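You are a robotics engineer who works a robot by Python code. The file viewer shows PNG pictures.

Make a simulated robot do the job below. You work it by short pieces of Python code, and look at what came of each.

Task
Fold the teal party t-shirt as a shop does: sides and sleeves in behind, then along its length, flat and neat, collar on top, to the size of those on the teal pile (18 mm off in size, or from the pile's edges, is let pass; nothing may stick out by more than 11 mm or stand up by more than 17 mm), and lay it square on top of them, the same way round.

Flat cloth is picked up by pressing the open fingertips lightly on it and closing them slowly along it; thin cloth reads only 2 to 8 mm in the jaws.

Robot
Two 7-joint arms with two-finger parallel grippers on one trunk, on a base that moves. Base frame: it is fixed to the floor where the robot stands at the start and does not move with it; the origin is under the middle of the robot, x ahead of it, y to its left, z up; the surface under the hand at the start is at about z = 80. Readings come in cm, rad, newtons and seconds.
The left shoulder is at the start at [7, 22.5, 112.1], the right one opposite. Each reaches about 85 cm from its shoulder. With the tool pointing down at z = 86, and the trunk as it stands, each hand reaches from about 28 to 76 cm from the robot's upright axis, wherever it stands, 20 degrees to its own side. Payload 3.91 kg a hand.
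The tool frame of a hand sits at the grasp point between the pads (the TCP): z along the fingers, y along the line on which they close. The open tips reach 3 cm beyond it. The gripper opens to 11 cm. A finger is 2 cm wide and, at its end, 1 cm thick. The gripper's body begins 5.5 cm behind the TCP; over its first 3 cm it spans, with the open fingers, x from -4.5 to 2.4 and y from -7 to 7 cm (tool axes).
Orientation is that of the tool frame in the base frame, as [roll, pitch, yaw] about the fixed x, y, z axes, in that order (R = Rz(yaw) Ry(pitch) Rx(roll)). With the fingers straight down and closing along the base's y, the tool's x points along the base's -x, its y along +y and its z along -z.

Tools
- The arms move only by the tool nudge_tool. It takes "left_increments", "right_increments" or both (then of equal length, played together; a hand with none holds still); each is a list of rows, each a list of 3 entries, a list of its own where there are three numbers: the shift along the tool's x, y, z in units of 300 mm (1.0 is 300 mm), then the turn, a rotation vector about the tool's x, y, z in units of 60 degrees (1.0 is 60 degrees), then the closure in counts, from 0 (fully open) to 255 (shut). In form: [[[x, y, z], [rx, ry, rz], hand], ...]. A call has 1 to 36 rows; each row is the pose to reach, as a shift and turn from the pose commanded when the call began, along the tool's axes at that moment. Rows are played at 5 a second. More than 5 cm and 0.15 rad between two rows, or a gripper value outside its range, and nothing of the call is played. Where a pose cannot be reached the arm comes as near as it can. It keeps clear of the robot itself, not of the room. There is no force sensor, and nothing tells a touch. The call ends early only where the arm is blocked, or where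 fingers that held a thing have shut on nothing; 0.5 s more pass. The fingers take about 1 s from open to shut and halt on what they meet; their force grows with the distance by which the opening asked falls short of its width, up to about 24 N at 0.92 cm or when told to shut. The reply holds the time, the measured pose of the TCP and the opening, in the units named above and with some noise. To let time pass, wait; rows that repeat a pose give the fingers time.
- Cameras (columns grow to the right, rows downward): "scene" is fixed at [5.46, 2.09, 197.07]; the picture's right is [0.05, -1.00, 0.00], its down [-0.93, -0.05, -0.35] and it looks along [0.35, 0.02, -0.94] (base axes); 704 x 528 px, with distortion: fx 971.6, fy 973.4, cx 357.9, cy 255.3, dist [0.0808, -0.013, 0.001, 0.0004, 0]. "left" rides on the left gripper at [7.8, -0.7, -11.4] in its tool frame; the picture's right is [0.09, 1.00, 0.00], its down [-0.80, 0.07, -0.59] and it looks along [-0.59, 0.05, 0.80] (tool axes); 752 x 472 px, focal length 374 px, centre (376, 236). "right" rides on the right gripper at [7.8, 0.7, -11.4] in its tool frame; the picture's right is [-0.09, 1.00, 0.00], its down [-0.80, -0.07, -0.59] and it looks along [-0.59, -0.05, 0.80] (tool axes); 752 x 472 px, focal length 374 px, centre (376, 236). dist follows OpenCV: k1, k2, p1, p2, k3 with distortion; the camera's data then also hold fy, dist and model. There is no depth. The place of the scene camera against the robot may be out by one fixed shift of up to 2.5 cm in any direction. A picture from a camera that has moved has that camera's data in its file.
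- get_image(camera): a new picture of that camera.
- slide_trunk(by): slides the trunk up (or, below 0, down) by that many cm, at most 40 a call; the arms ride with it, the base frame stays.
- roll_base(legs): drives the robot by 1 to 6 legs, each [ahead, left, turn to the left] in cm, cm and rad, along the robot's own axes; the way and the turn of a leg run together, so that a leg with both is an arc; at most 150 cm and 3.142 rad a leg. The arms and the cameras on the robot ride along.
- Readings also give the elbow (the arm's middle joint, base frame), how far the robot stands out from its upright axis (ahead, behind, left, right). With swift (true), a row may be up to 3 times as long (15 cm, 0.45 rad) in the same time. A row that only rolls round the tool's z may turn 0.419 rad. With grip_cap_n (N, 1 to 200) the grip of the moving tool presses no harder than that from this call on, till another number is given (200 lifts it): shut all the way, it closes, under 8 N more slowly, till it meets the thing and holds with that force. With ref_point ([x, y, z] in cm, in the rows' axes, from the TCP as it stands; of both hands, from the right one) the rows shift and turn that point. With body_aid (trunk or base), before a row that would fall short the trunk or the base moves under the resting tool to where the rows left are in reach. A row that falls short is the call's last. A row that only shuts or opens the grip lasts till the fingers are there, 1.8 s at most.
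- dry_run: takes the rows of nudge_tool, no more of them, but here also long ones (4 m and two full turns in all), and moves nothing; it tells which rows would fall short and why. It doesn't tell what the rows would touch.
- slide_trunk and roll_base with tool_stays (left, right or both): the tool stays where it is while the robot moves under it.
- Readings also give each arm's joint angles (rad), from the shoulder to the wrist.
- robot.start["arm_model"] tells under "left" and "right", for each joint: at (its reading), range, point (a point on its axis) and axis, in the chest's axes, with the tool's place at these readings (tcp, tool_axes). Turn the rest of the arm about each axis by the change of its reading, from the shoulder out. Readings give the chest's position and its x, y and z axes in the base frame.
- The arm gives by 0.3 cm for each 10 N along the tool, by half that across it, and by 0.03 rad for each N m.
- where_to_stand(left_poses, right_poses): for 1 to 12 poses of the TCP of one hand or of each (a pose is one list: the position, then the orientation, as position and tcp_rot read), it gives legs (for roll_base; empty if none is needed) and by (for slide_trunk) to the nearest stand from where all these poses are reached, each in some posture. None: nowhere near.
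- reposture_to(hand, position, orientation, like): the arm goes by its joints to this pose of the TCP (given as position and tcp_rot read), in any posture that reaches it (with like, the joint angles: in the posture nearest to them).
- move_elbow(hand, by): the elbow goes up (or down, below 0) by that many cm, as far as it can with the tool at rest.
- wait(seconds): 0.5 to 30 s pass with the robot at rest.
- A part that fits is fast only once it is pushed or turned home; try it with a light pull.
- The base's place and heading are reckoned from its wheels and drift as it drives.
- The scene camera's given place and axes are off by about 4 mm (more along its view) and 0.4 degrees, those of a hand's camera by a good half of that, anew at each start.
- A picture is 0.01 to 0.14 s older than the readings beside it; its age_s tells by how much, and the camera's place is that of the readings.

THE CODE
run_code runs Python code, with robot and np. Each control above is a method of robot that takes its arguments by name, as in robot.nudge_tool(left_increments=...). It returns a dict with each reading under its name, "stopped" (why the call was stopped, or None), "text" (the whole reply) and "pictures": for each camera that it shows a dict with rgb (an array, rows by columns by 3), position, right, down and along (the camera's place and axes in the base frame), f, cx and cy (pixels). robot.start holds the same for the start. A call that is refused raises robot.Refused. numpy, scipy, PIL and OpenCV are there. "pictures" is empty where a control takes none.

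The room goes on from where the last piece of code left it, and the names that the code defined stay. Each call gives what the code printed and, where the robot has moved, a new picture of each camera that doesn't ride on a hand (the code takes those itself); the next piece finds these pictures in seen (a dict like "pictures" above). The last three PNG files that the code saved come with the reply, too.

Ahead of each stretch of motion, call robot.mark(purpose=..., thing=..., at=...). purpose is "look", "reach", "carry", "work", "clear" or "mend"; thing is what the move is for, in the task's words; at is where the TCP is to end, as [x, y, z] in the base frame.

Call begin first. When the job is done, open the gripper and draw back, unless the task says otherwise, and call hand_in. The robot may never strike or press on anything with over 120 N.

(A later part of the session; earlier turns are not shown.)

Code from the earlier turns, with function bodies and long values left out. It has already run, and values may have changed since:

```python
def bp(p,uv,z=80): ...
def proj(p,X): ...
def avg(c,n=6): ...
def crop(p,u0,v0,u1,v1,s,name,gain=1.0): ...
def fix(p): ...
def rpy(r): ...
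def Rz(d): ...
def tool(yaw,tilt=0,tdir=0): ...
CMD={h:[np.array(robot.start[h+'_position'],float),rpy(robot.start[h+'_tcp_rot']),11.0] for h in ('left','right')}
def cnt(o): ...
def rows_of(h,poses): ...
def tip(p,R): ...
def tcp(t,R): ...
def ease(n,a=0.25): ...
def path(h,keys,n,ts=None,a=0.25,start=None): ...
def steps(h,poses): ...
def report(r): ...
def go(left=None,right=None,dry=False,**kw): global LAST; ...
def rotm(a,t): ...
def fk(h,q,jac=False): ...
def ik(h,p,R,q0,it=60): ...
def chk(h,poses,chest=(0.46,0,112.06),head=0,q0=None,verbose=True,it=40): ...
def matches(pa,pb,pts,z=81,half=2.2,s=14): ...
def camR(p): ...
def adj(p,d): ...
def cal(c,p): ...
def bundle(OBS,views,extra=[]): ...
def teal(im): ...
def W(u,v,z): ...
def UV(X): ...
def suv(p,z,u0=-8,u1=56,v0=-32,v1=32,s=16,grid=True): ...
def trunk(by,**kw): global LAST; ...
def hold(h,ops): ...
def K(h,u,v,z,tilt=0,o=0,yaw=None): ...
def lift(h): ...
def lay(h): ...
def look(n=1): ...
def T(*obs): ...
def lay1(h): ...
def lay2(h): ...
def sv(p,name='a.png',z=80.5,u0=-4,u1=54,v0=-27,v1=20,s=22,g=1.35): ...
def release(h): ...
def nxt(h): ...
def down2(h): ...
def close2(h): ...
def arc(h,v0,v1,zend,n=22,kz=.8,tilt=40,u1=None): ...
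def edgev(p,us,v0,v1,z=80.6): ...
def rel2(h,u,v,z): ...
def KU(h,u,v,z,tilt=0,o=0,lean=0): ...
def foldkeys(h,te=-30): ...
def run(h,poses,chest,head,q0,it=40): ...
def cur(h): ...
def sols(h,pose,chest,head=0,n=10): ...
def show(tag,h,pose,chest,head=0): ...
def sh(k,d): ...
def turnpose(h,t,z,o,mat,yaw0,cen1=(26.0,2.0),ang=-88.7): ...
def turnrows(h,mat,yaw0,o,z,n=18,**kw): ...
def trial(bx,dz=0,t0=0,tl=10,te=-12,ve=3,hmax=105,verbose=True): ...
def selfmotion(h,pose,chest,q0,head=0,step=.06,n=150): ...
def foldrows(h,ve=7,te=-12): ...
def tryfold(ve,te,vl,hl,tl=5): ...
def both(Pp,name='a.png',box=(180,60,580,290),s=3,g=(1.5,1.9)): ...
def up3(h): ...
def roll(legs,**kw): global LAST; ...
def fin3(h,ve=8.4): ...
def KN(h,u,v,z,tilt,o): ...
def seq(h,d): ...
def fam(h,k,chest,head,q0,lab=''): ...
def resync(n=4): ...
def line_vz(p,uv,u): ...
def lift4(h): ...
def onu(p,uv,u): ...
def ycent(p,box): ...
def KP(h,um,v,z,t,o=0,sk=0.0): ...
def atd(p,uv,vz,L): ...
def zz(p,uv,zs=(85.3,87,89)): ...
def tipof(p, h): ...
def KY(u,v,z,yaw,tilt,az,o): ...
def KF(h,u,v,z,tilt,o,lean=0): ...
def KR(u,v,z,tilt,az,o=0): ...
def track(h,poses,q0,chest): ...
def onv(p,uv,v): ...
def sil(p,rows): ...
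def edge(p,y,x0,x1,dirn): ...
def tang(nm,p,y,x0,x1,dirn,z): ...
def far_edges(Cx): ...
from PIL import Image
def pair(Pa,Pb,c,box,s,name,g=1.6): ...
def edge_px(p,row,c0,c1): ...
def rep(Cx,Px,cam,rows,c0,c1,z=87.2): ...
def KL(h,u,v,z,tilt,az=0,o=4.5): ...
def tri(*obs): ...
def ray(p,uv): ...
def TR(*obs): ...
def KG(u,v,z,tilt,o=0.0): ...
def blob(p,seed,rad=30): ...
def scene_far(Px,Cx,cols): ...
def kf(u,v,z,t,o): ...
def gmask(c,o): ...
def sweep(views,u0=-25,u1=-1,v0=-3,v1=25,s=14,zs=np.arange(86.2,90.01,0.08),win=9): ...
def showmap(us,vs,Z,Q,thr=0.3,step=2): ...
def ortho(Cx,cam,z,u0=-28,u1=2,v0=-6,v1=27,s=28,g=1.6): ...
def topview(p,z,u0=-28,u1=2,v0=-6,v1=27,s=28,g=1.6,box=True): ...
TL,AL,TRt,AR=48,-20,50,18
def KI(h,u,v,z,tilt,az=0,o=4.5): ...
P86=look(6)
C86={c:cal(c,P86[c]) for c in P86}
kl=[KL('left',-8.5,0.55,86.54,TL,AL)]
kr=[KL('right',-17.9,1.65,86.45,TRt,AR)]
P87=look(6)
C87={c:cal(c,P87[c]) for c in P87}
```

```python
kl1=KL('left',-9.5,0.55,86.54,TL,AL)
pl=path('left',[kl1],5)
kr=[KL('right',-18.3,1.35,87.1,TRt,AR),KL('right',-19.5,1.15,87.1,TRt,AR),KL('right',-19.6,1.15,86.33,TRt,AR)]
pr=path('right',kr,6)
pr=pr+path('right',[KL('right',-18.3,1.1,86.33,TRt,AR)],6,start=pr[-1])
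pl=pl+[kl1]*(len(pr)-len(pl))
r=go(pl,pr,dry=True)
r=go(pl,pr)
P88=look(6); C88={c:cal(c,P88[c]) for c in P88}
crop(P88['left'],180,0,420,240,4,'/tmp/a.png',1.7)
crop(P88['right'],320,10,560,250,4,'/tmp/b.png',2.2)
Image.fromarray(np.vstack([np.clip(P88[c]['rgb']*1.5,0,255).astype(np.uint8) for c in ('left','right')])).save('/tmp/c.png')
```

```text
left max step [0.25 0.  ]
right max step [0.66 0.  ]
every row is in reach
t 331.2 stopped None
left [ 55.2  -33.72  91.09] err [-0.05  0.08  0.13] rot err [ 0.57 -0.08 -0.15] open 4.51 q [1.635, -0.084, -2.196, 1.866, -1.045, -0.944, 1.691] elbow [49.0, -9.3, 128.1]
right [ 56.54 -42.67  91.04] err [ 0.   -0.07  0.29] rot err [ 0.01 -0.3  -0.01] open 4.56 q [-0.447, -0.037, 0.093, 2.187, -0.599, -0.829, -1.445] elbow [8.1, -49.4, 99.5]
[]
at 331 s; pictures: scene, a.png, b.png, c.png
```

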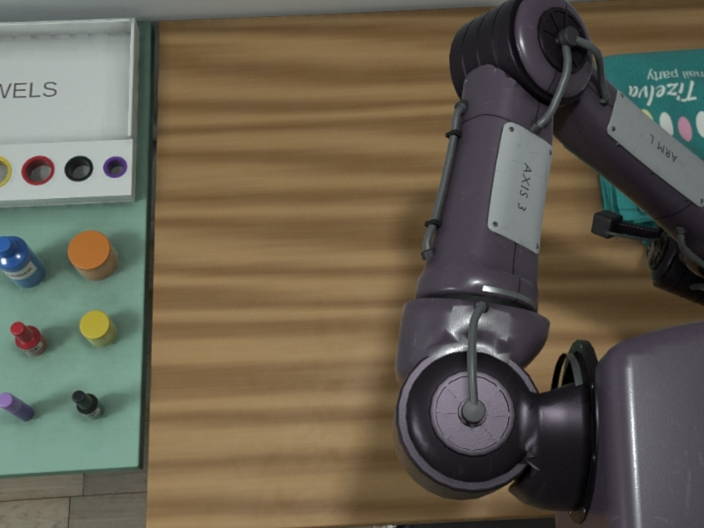

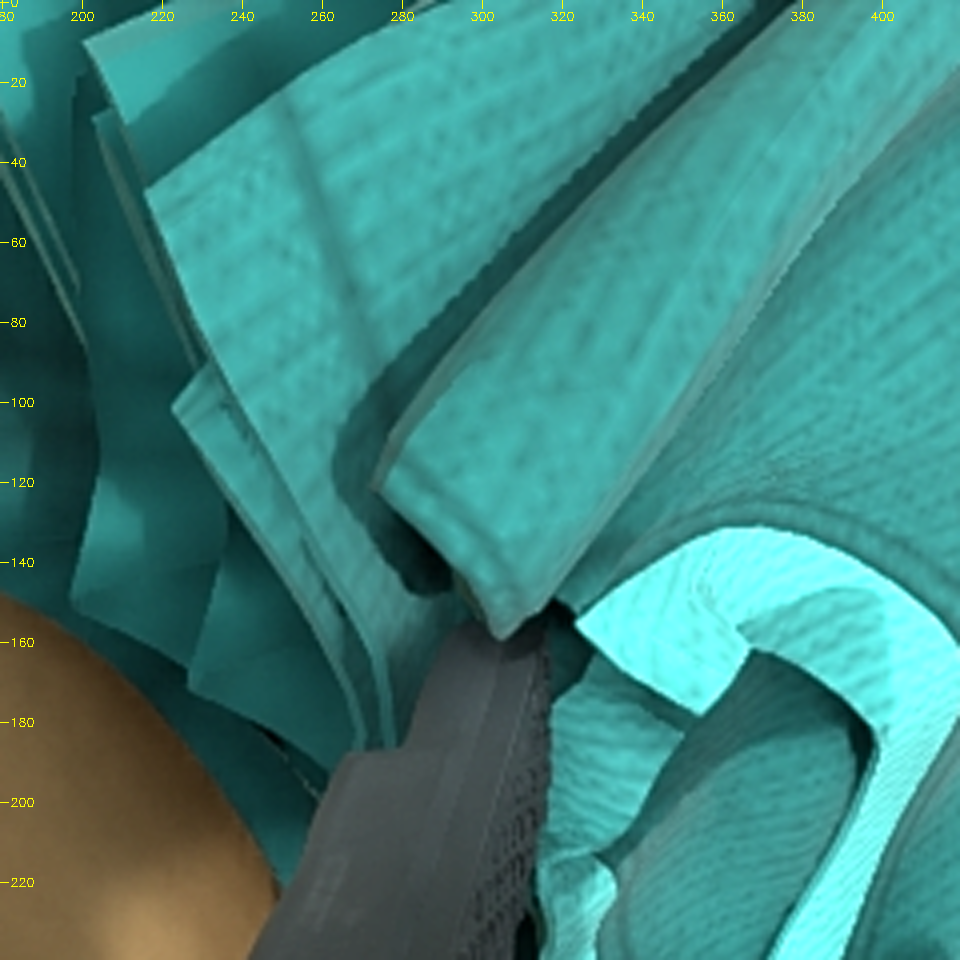

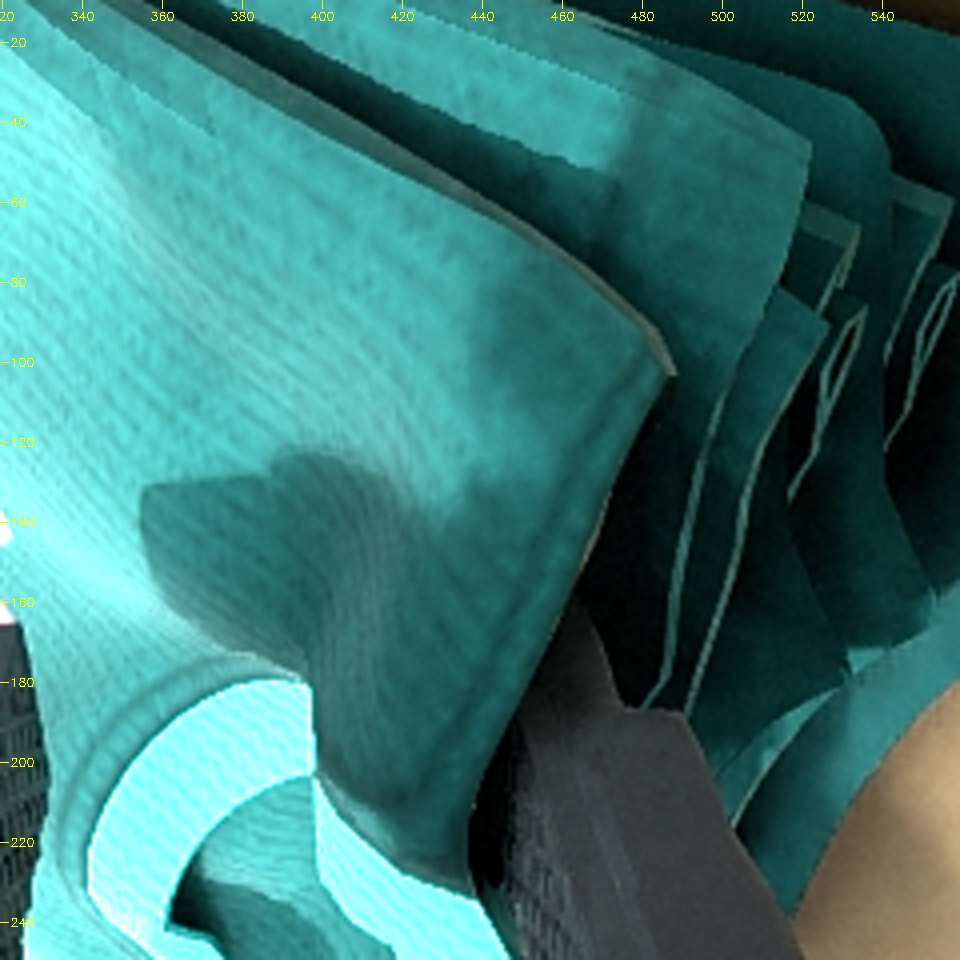

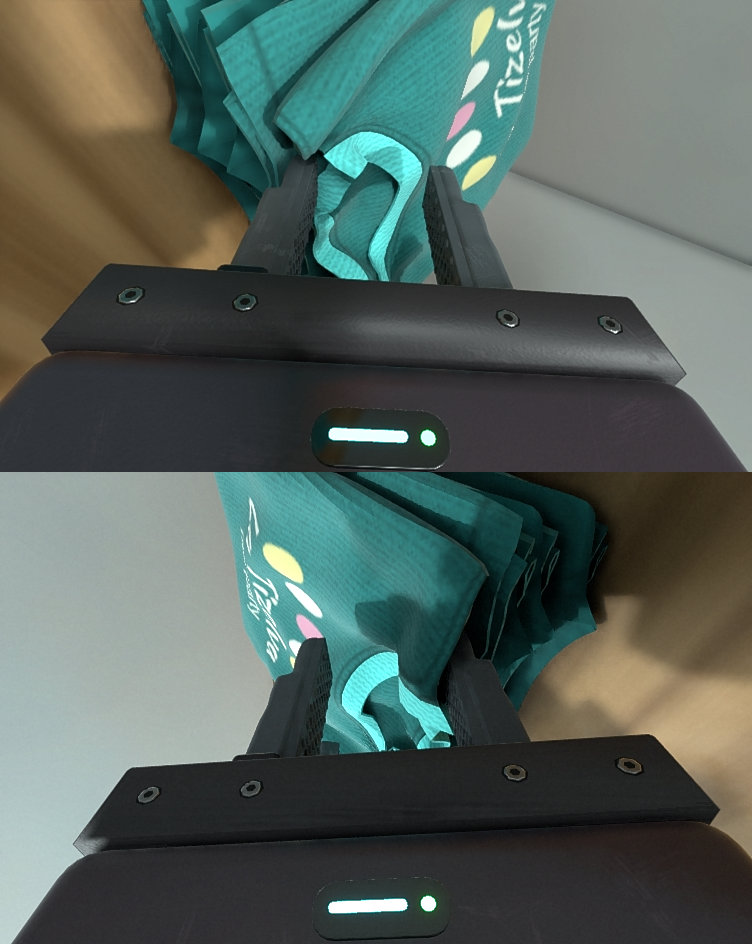

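```python
print('L edge',[zz(C88['left'],uv,(86.5,))[0].tolist()[:2] for uv in [(216,47),(248,24),(270,10),(290,1)]],'inner',zz(C88['left'],(222,102),(86.4,)))
print('R edge',[zz(C88['right'],uv,(86.4,))[0].tolist()[:2] for uv in [(522,46),(487,18),(460,2)]],'inner',zz(C88['right'],(526,90),(86.4,)))
print('L shoulder',zz(C88['left'],(273,121),(87.5,88)),'R shoulder',zz(C88['right'],(488,103),(87.5,88)))
crop(P88['scene'],590,150,670,240,10,'/tmp/a.png',1.7)
```

```text
L edge [[-3.6, -0.3], [-3.4, 1.0], [-3.4, 2.0], [-3.4, 2.8]] inner [array([-5.1, -0.9, 86.4])]
R edge [[-23.7, 0.8], [-23.9, 2.4], [-24.0, 3.6]] inner [array([-22.6,   0.1,  86.4])]
L shoulder [array([-6. ,  0. , 87.5]), array([-5.7, -0.2, 88. ])] R shoulder [array([-22.1,   0.6,  87.5]), array([-22.4,   0.3,  88. ])]
at 331 s; pictures: a.png
```

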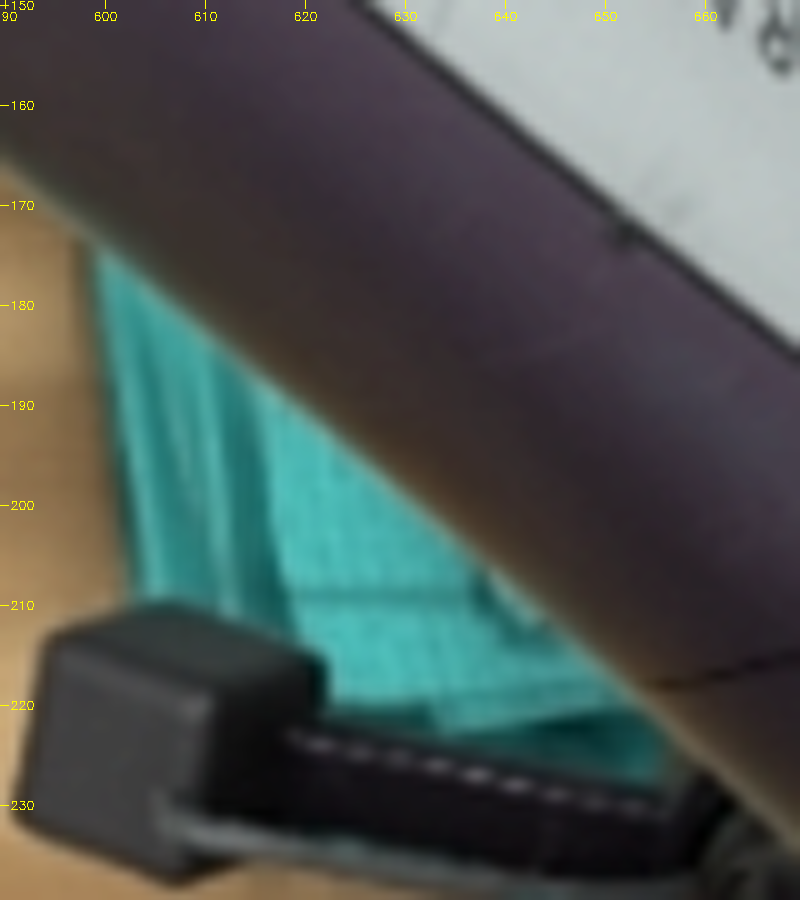

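```python
P=look(6); C={c:cal(c,P[c]) for c in P}
P89,C89=P,C
from PIL import Image
for c in P:
    Image.fromarray(P[c]['rgb'].astype(np.uint8)).save(f'{c}_89.png')
```

```text
at 331 s; pictures: scene_89.png, left_89.png, right_89.png
```

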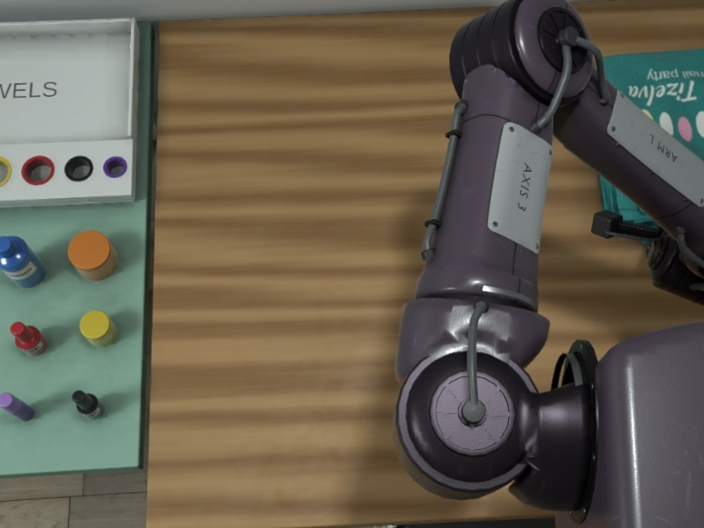

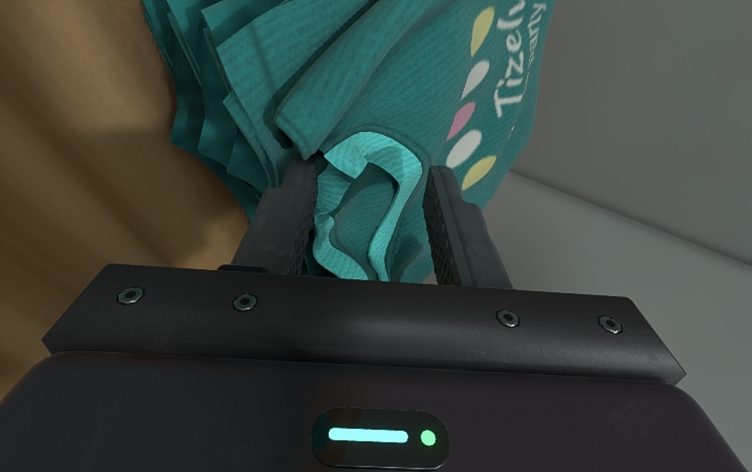

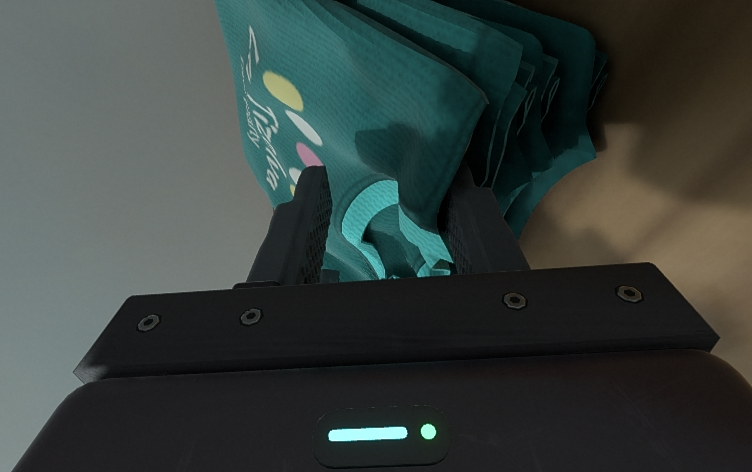

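```python
crop(P['left'],150,0,530,290,3,'a.png',1.6)
crop(P['right'],240,0,620,290,3,'b.png',1.8)
crop(P['scene'],560,30,704,290,4,'c.png',1.5)
for h in ('left','right'):
    p,R,o=CMD[h]
    print(h, np.r_[UV(p).ravel(),p[2]].round(2), o)
    for s in (-1,1):
        for nm,y in (('in',o/2),('out',o/2+1)):
            for x in (-1,1):
                X=p+R.apply([x,s*y,3]); print('  ',s,nm,x,np.r_[UV(X).ravel(),X[2]].round(2))
```

```text
left [-9.48  0.5  90.96] 4.5
   -1 in -1 [-10.67   0.84  87.28]
   -1 in 1 [-8.79  1.52 87.28]
   -1 out -1 [-10.44   0.21  86.54]
   -1 out 1 [-8.56  0.89 86.54]
   1 in -1 [-11.7    3.67  90.63]
   1 in 1 [-9.82  4.35 90.63]
   1 out -1 [-11.93   4.3   91.37]
   1 out 1 [-10.05   4.98  91.37]
right [-18.36   0.9   90.75] 4.5
   -1 in -1 [-16.26   4.15  90.54]
   -1 in 1 [-18.16   4.77  90.54]
   -1 out -1 [-16.06   4.76  91.31]
   -1 out 1 [-17.96   5.38  91.31]
   1 in -1 [-17.15   1.4   87.1 ]
   1 in 1 [-19.05   2.02  87.1 ]
   1 out -1 [-17.35   0.79  86.33]
   1 out 1 [-19.25   1.41  86.33]
at 331 s; pictures: a.png, b.png, c.png
```

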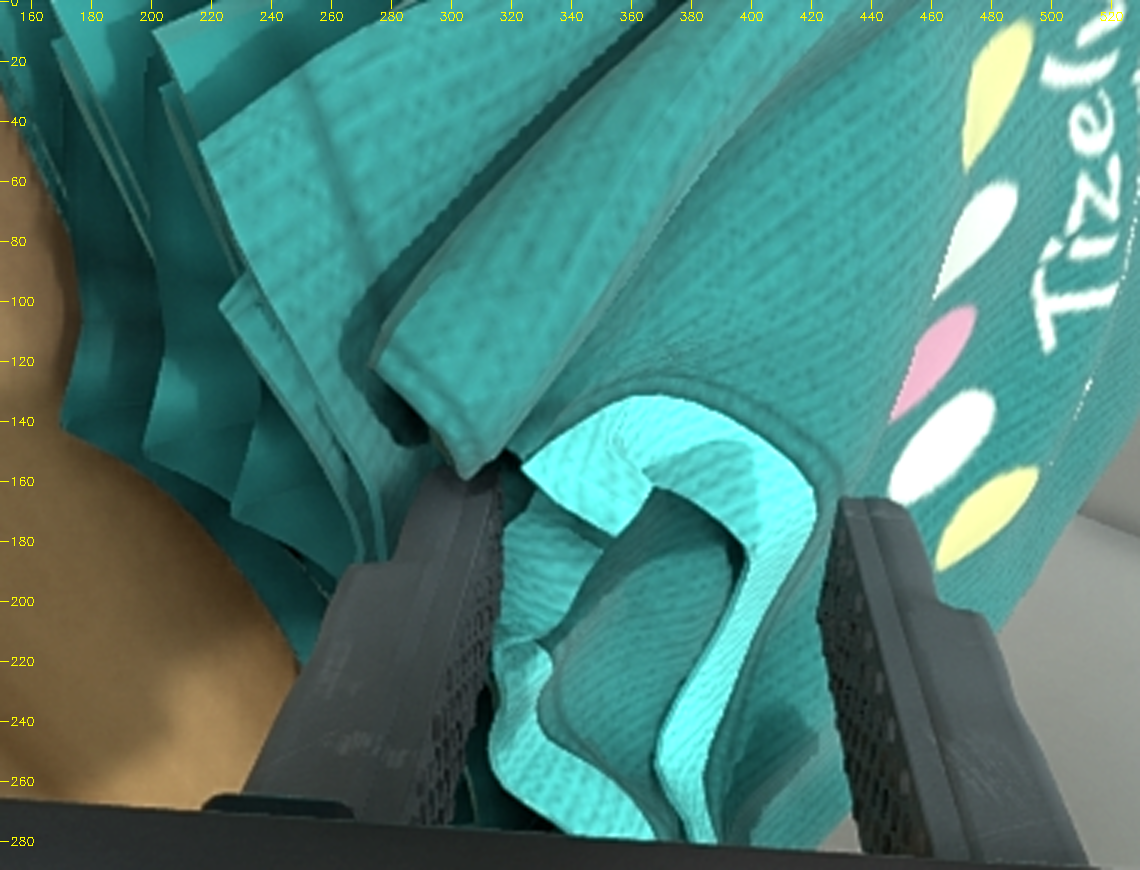

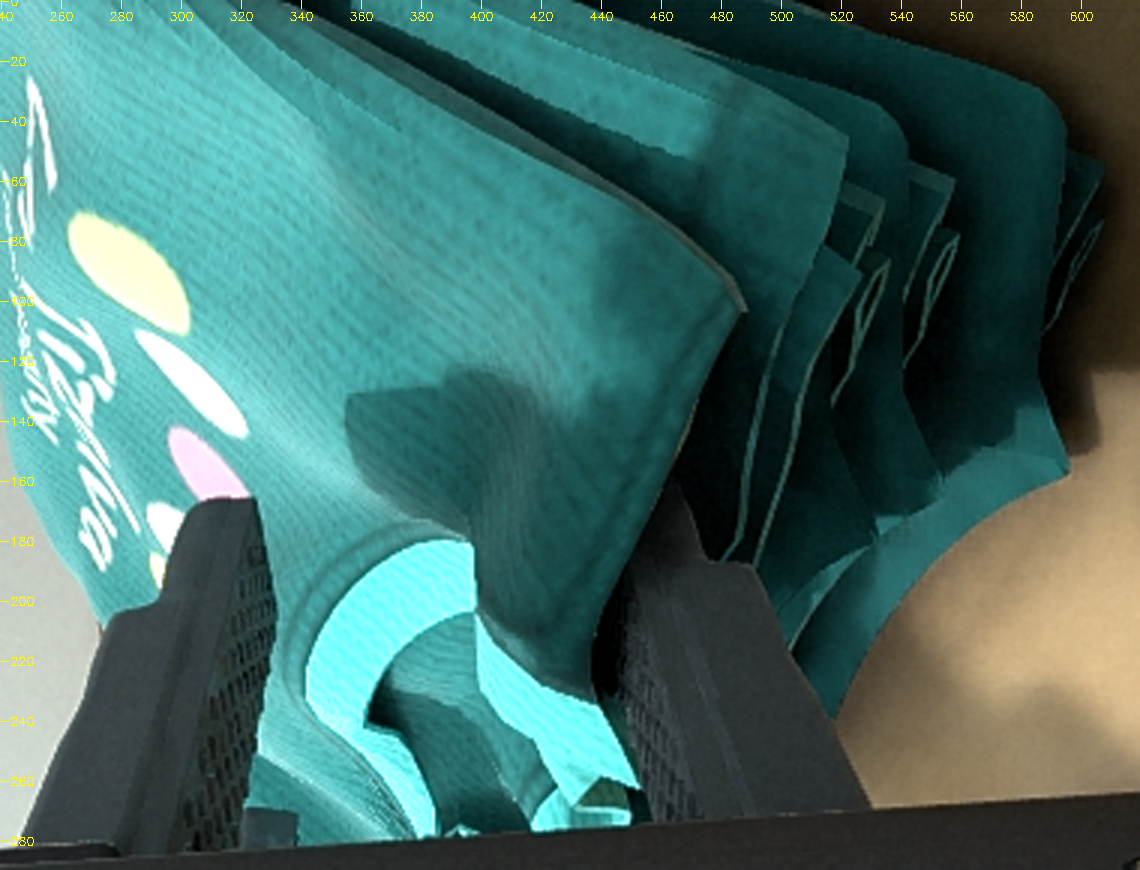

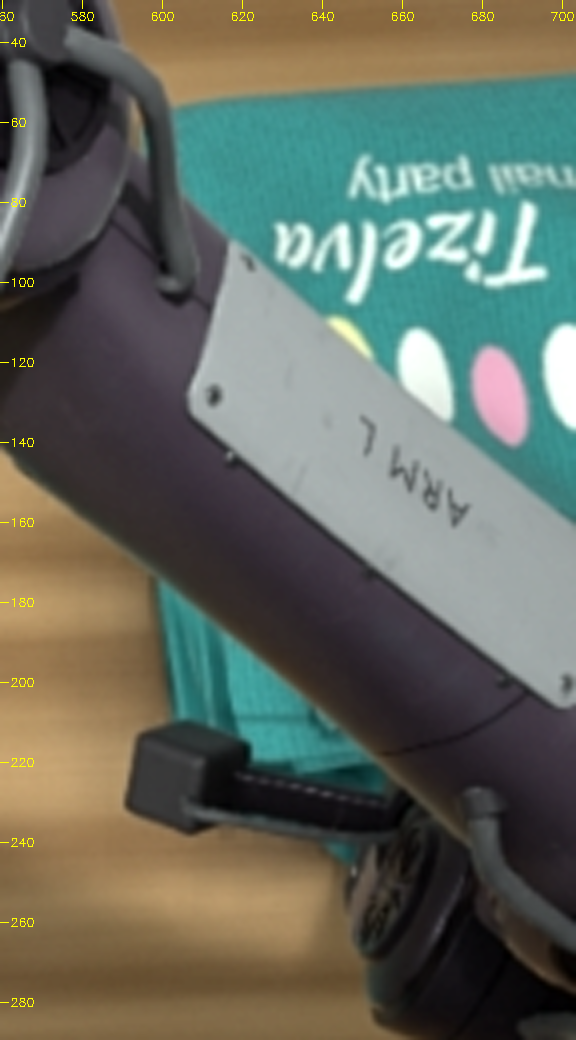

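```python
robot.mark(purpose="work",thing="teal party t-shirt's collar and shoulders",at=list(map(float,KL('left',-6.9,-1.0,87.5,48,-20)[0])))
l=path('left',[KL('left',-9.4,0.5,87.25,48,-20),KL('left',-8.0,0.1,87.5,48,-20),KL('left',-6.9,-1.0,87.5,48,-20)],10,ts=[1,2,3.2])
r=path('right',[KL('right',-18.35,1.05,87.1,50,18),KL('right',-18.9,0.3,87.35,50,18),KL('right',-19.4,-0.9,87.35,50,18)],10,ts=[1,2,3.2])
go(l,r)
P=look(6); C={c:cal(c,P[c]) for c in P}; P90,C90=P,C
crop(P['left'],150,0,530,290,3,'a.png',1.6)
crop(P['right'],240,0,620,290,3,'b.png',1.8)
```

```text
t 333.6 stopped None
left [ 53.4  -31.28  91.97] err [-0.05  0.09  0.05] rot err [ 0.32  0.1  -0.15] open 4.56 q [1.639, -0.023, -2.185, 1.981, -1.126, -0.997, 1.766] elbow [49.1, -7.5, 128.3]
right [ 54.58 -43.87  91.9 ] err [-0.08  0.02  0.13] rot err [ 0.17 -0.11  0.1 ] open 4.61 q [-0.503, -0.042, 0.161, 2.253, -0.702, -0.813, -1.379] elbow [6.6, -49.3, 100.2]
[]
at 334 s; pictures: scene, h.png, a.png, b.png
```

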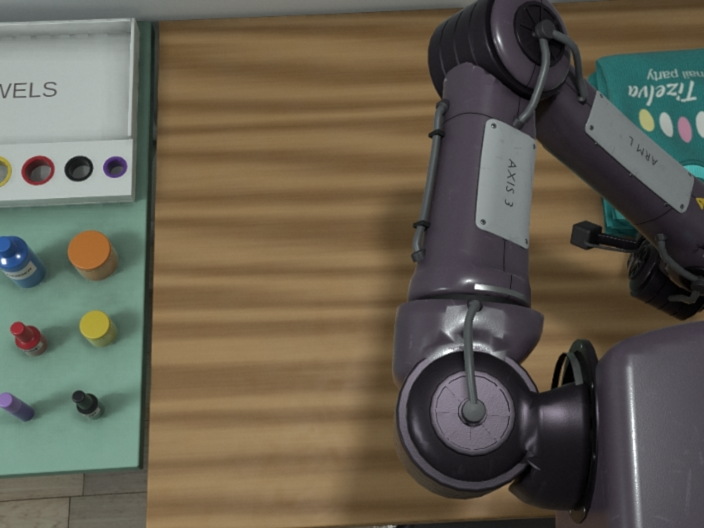

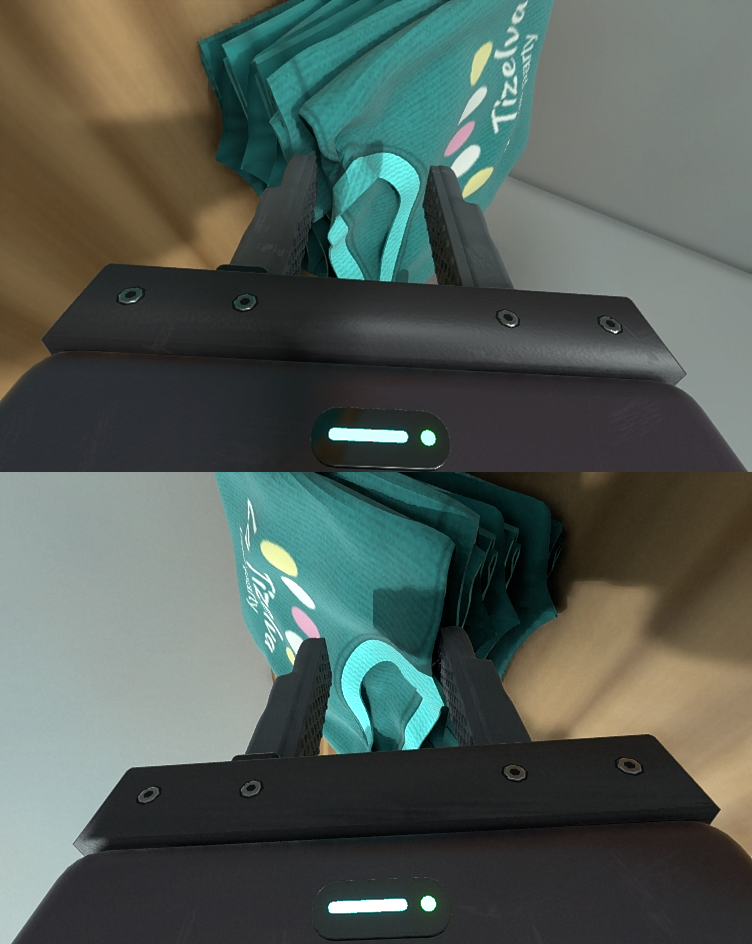

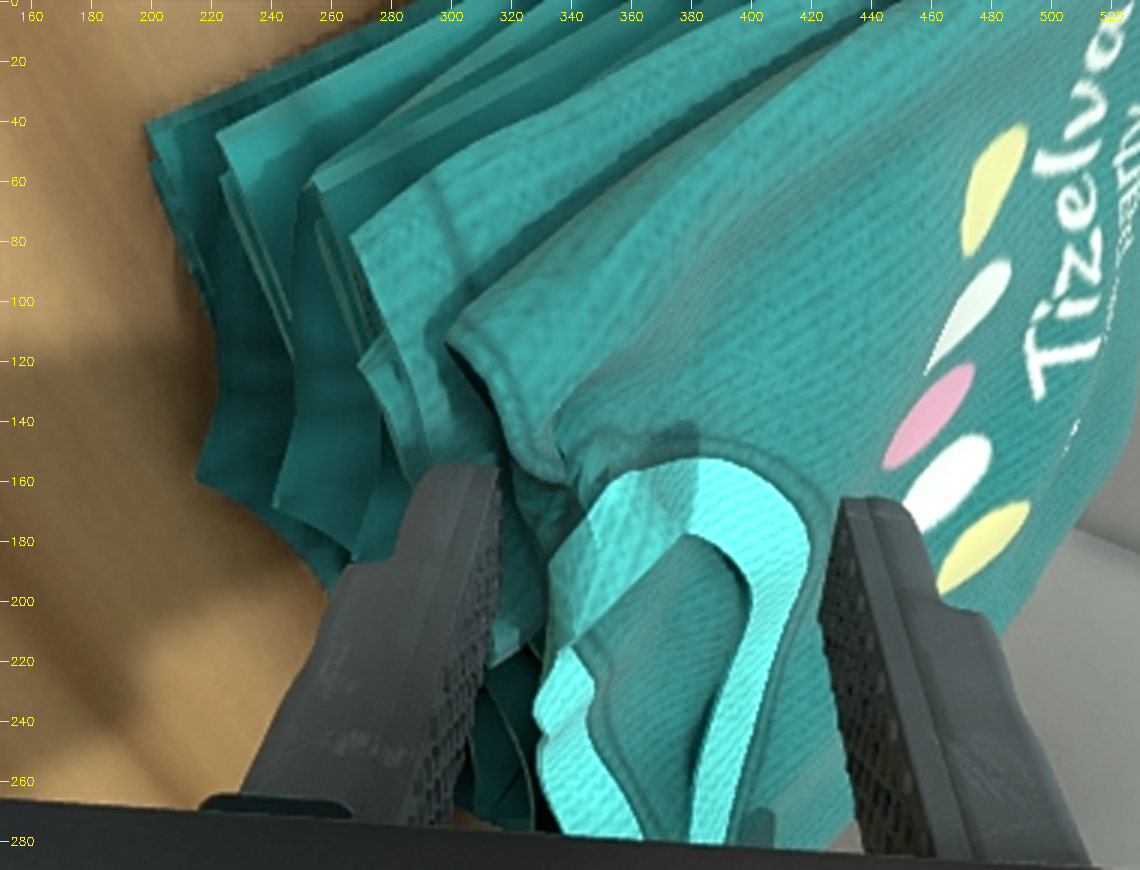

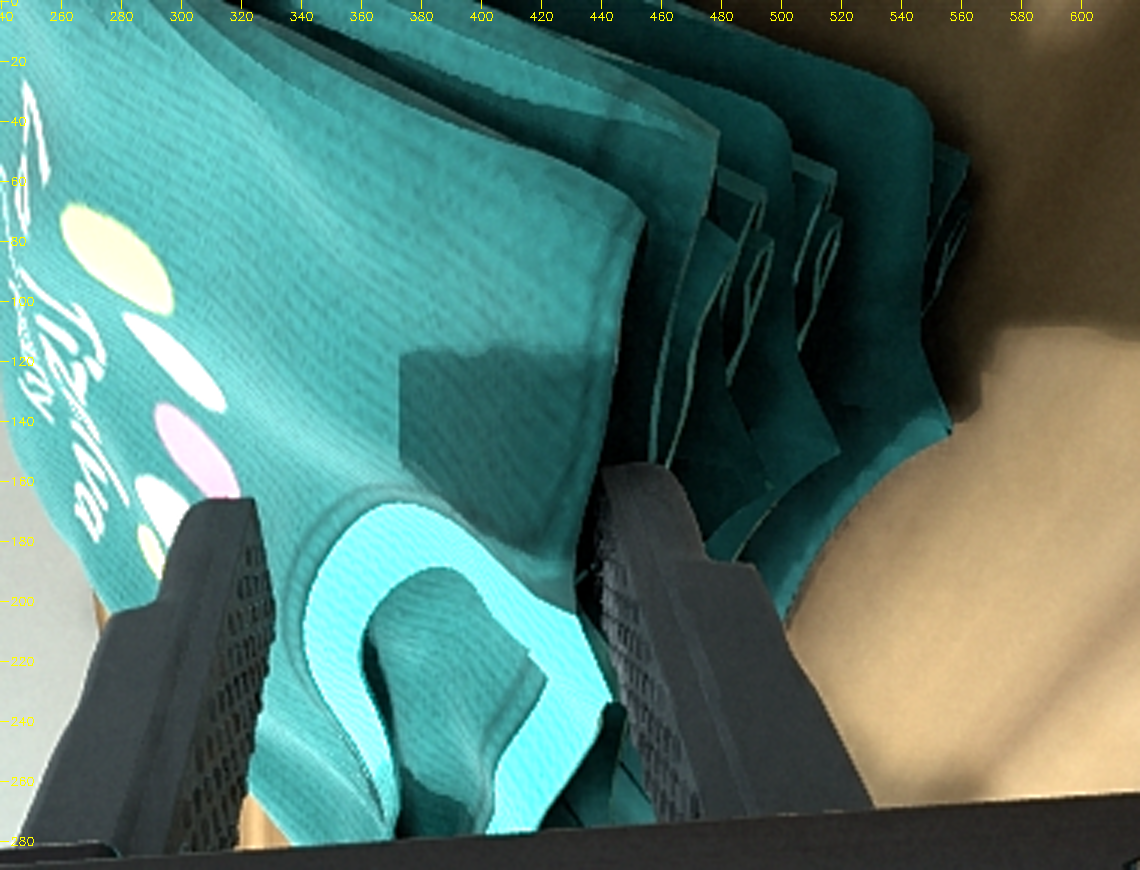

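```python
L,Rr=C['left'],C['right']
for n,uv in dict(shL=(299,113),puck=(335,158),tipL=(333,188),neckback=(338,215),hemL=(266,78),hemLin=(269,121),pilecorner=(253,61)).items(): print(n,zz(L,uv,(86.5,87.3,88,89)))
for n,uv in dict(shR=(454,73),shRseam=(431,203),tipR=(443,234),hemR=(479,43),hemRin=(474,72)).items(): print(n,zz(Rr,uv,(86.5,87.3,88,89)))
a=topview(C['left'],87.6,v0=-6,v1=14,s=28); b=topview(C['right'],87.6,v0=-6,v1=14,s=28,g=1.9)
Image.fromarray(np.vstack([a,b])).save('a.png')
```

```text
shL [array([-5. ,  0.6, 86.5]), array([-4.5,  0.1, 87.3]), array([-4. , -0.3, 88. ]), array([-3.3, -0.8, 89. ])]
puck [array([-8.2,  1.7, 86.5]), array([-7.5,  1.2, 87.3]), array([-6.8,  0.7, 88. ]), array([-5.9,  0. , 89. ])]
tipL [array([-9.8,  1. , 86.5]), array([-8.9,  0.5, 87.3]), array([-8.2,  0.1, 88. ]), array([-7.1, -0.5, 89. ])]
neckback [array([-11.7,   0.8,  86.5]), array([-10.7,   0.3,  87.3]), array([-9.9, -0.1, 88. ]), array([-8.7, -0.7, 89. ])]
hemL [array([-3. , -0.2, 86.5]), array([-2.6, -0.6, 87.3]), array([-2.2, -1. , 88. ]), array([-1.7, -1.5, 89. ])]
hemLin [array([-4.5, -0.8, 86.5]), array([-4. , -1.2, 87.3]), array([-3.6, -1.5, 88. ]), array([-2.9, -2. , 89. ])]
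pilecorner [array([-2.3, -0.4, 86.5]), array([-1.9, -0.8, 87.3]), array([-1.6, -1.2, 88. ]), array([-1.1, -1.7, 89. ])]
shR [array([-22.3,   1.5,  86.5]), array([-22.8,   0.9,  87.3]), array([-23.2,   0.4,  88. ]), array([-23.7,  -0.3,  89. ])]
shRseam [array([-15.5,   0.7,  86.5]), array([-16.4,   0.2,  87.3]), array([-17.2,  -0.3,  88. ]), array([-18.3,  -0.9,  89. ])]
tipR [array([-14.2,  -0.6,  86.5]), array([-15.2,  -1.1,  87.3]), array([-16.1,  -1.5,  88. ]), array([-17.3,  -2. ,  89. ])]
hemR [array([-23.8,   0.8,  86.5]), array([-24.1,   0.3,  87.3]), array([-24.5,  -0.2,  88. ]), array([-24.9,  -0.8,  89. ])]
hemRin [array([-22.8,   0.6,  86.5]), array([-23.2,   0.1,  87.3]), array([-23.6,  -0.3,  88. ]), array([-24.1,  -1. ,  89. ])]
at 334 s; pictures: a.png
```

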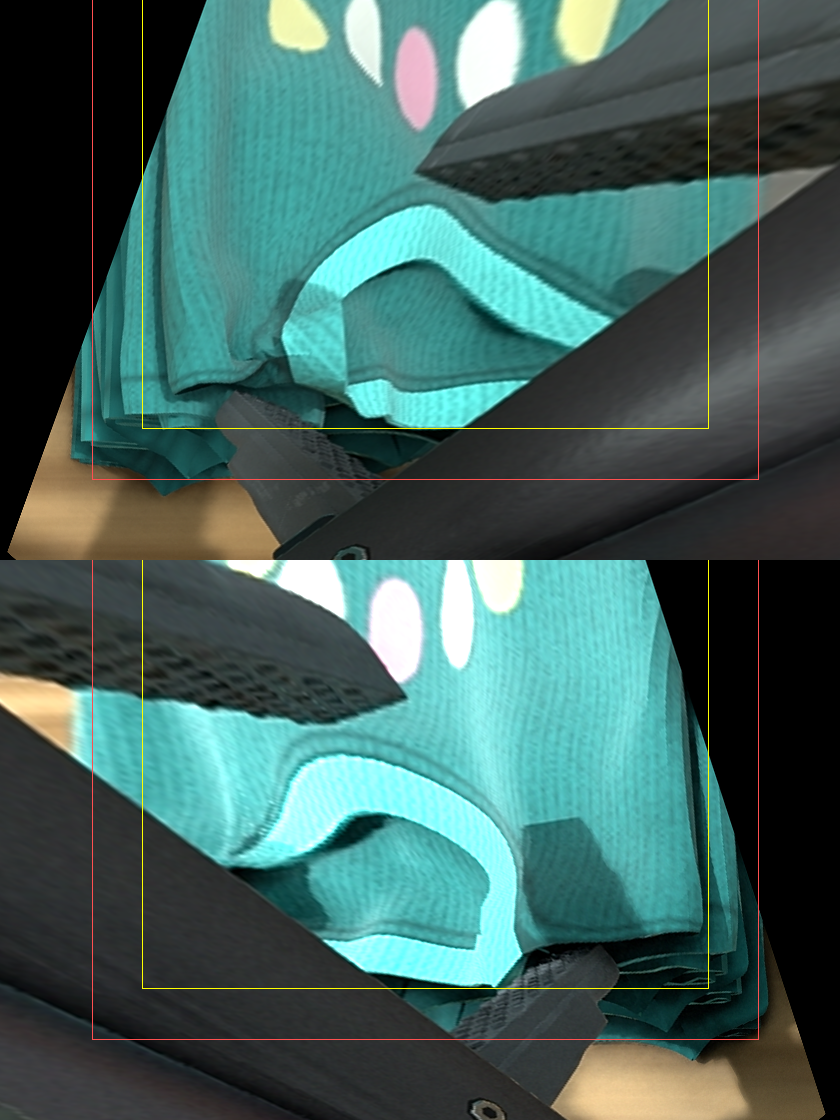

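```python
robot.mark(purpose="reach",thing="teal party t-shirt's shoulders",at=list(map(float,KL('left',-5.2,1.2,89.8,32)[0])))
l=path('left',[KL('left',-6.4,-1.5,88.9,44,-15),KL('left',-5.2,1.2,89.9,32,0)],10,ts=[1,2.2])
r=path('right',[KL('right',-20.0,-1.4,88.8,48,13),KL('right',-21.3,1.5,89.9,44,0)],10,ts=[1,2.2])
go(l,r,dry=True)
go(l,r)
P=look(6); C={c:cal(c,P[c]) for c in P}; P91,C91=P,C
crop(P['left'],150,0,530,290,3,'a.png',1.6)
crop(P['right'],240,0,620,290,3,'b.png',1.8)
```

```text
left max step [1.15 0.08]
right max step [1.05 0.06]
every row is in reach
t 336.1 stopped None
left [ 56.62 -29.35  94.23] err [-0.06  0.    0.06] rot err [ 0.2   0.3  -0.03] open 4.56 q [1.742, 0.003, -2.053, 1.84, -1.262, -0.478, 1.946] elbow [48.9, -6.8, 131.6]
right [ 57.6  -45.43  94.48] err [-0.08  0.    0.16] rot err [ 0.41 -0.05 -0.12] open 4.61 q [-0.386, 0.093, -0.159, 2.283, 0.086, -1.117, -1.564] elbow [9.8, -52.7, 99.0]
[]
at 336 s; pictures: scene, h.png, a.png, b.png
```

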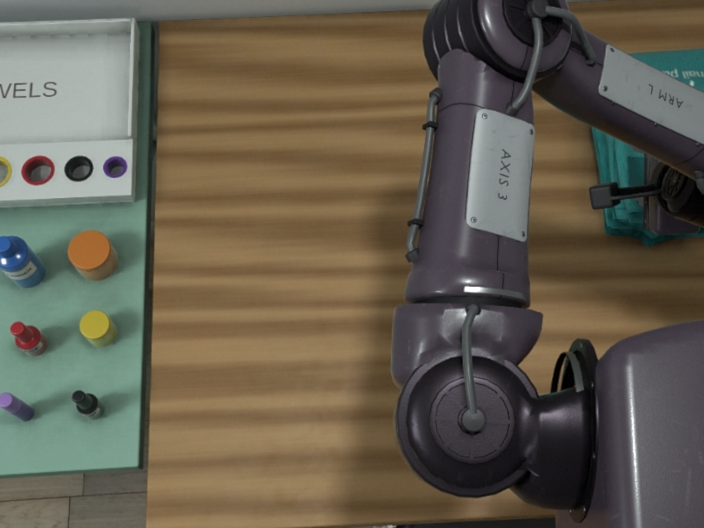

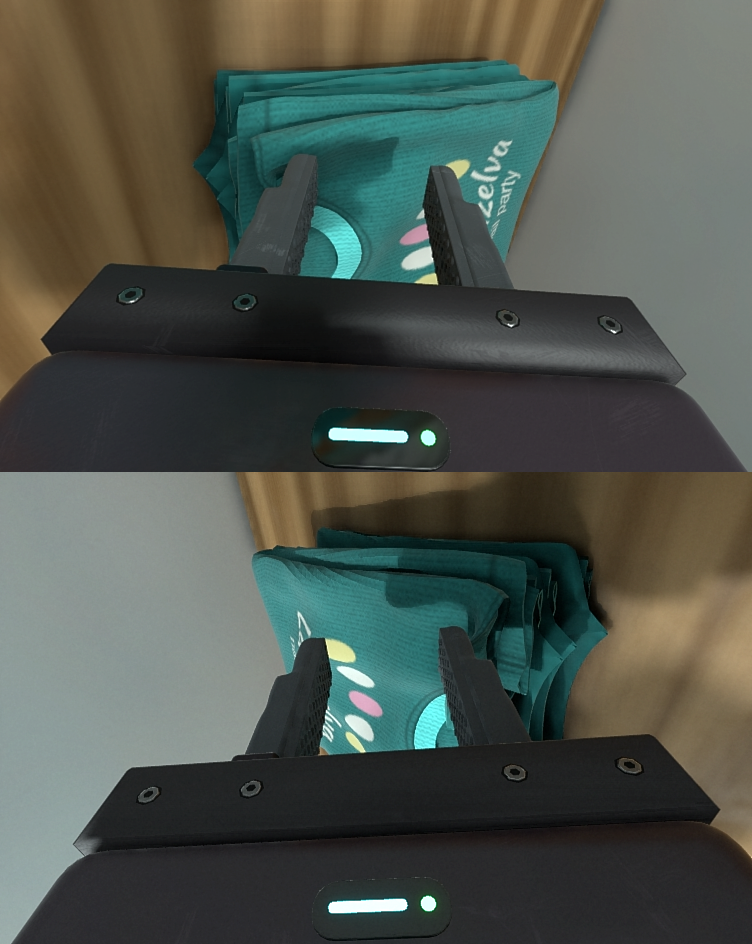

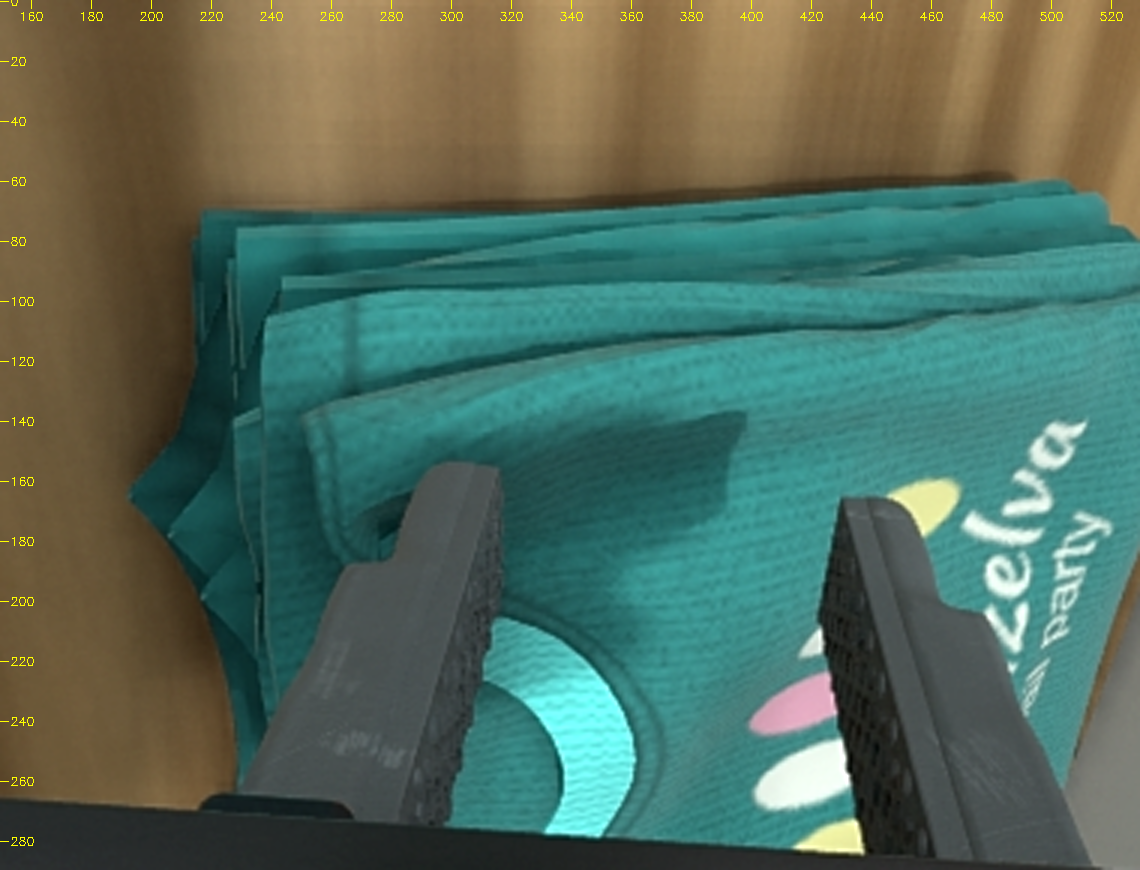

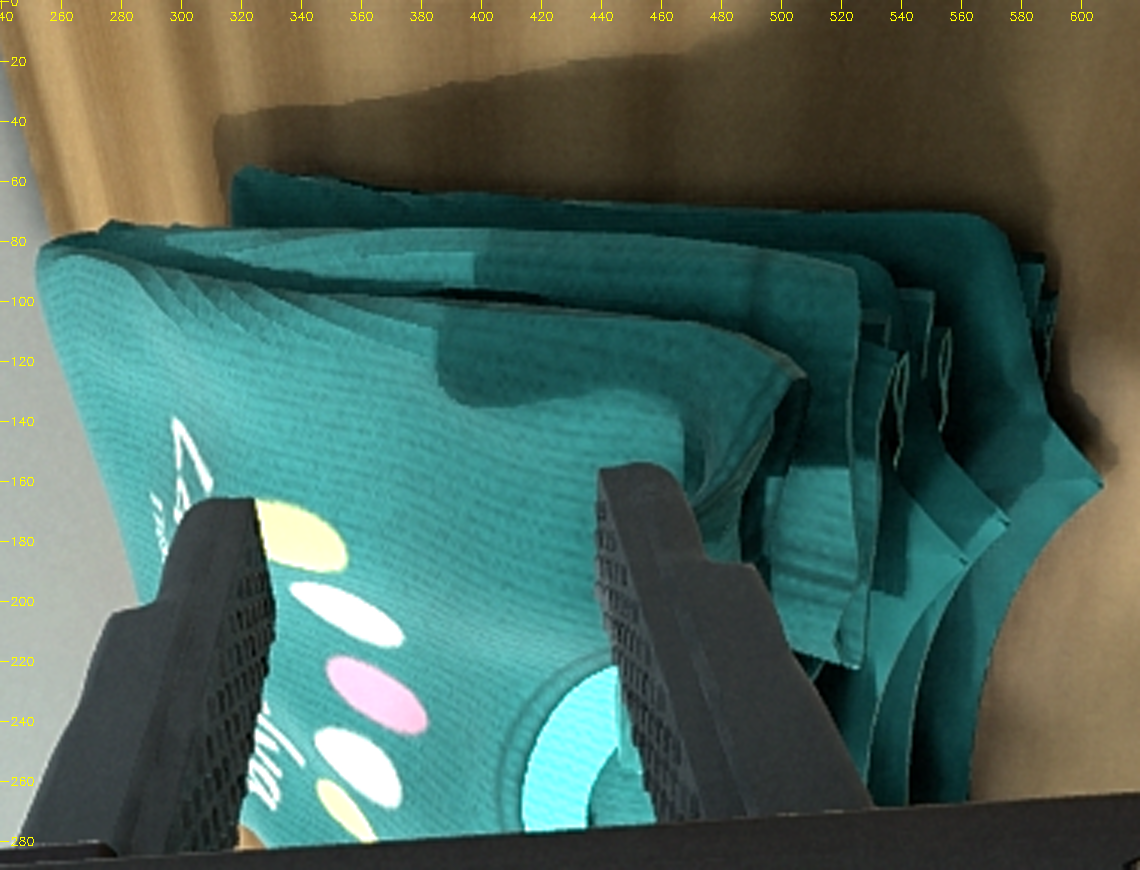

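```python
L,Rr=C91['left'],C91['right']; L0,R0=C90['left'],C90['right']
print('shL',TR((L,(250.5,138)),(L0,(299,113))))
print('hemL',TR((L,(238,105)),(L0,(266,78))))
print('hemLin',TR((L,(227,140)),(L0,(269,121))))
print('pileL',TR((L,(243,92)),(L0,(253,61))))
print('puck',TR((L,(266,187)),(L0,(335,158))))
print('shR',TR((Rr,(508,125)),(R0,(454,73))), zz(Rr,(508,125),(87,87.5,88)))
print('hemR',TR((Rr,(524,89)),(R0,(479,43))))
print('hemRin',TR((Rr,(538,117)),(R0,(484,82))))
for uv in [(497,140),(489,160),(486,182),(525,221)]: print(uv,zz(Rr,uv,(86.6,87.5,88.5,89.5)))
crop(P91['right'],420,70,560,240,7,'a.png',2.0)
a=topview(C['left'],87.6,v0=-6,v1=26,s=24); b=topview(C['right'],87.6,v0=-6,v1=26,s=24,g=1.9)
Image.fromarray(np.hstack([a,b])).save('b.png')
```

```text
shL (array([-4.17, -0.08, 87.7 ]), array([0.02, 0.02]))
hemL (array([-3.21, -0.03, 86.13]), array([0.01, 0.01]))
hemLin (array([-4.62, -0.76, 86.38]), array([0.04, 0.04]))
pileL (array([-3.28,  0.74, 84.18]), array([0.03, 0.03]))
puck (array([-5.92,  0.03, 88.99]), array([0.01, 0.01]))
shR (array([-22.31,   1.29,  86.71]), array([0.14, 0.14])) [array([-22.3,   1.1,  87. ]), array([-22.5,   0.8,  87.5]), array([-22.7,   0.6,  88. ])]
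hemR (array([-23.76,   0.82,  86.46]), array([0.01, 0.01]))
hemRin (array([-22.81,  -0.13,  86.82]), array([0.01, 0.01]))
(497, 140) [array([-21.3,   1.7,  86.6]), array([-21.7,   1.3,  87.5]), array([-22.2,   0.7,  88.5]), array([-22.7,   0.2,  89.5])]
(489, 160) [array([-20.2,   2.1,  86.6]), array([-20.7,   1.6,  87.5]), array([-21.2,   1. ,  88.5]), array([-21.8,   0.5,  89.5])]
(486, 182) [array([-18.9,   2.1,  86.6]), array([-19.5,   1.6,  87.5]), array([-20.1,   1.1,  88.5]), array([-20.8,   0.5,  89.5])]
(525, 221) [array([-17.4,  -0.2,  86.6]), array([-18.1,  -0.6,  87.5]), array([-18.8,  -1. ,  88.5]), array([-19.5,  -1.4,  89.5])]
at 336 s; pictures: a.png, b.png
```

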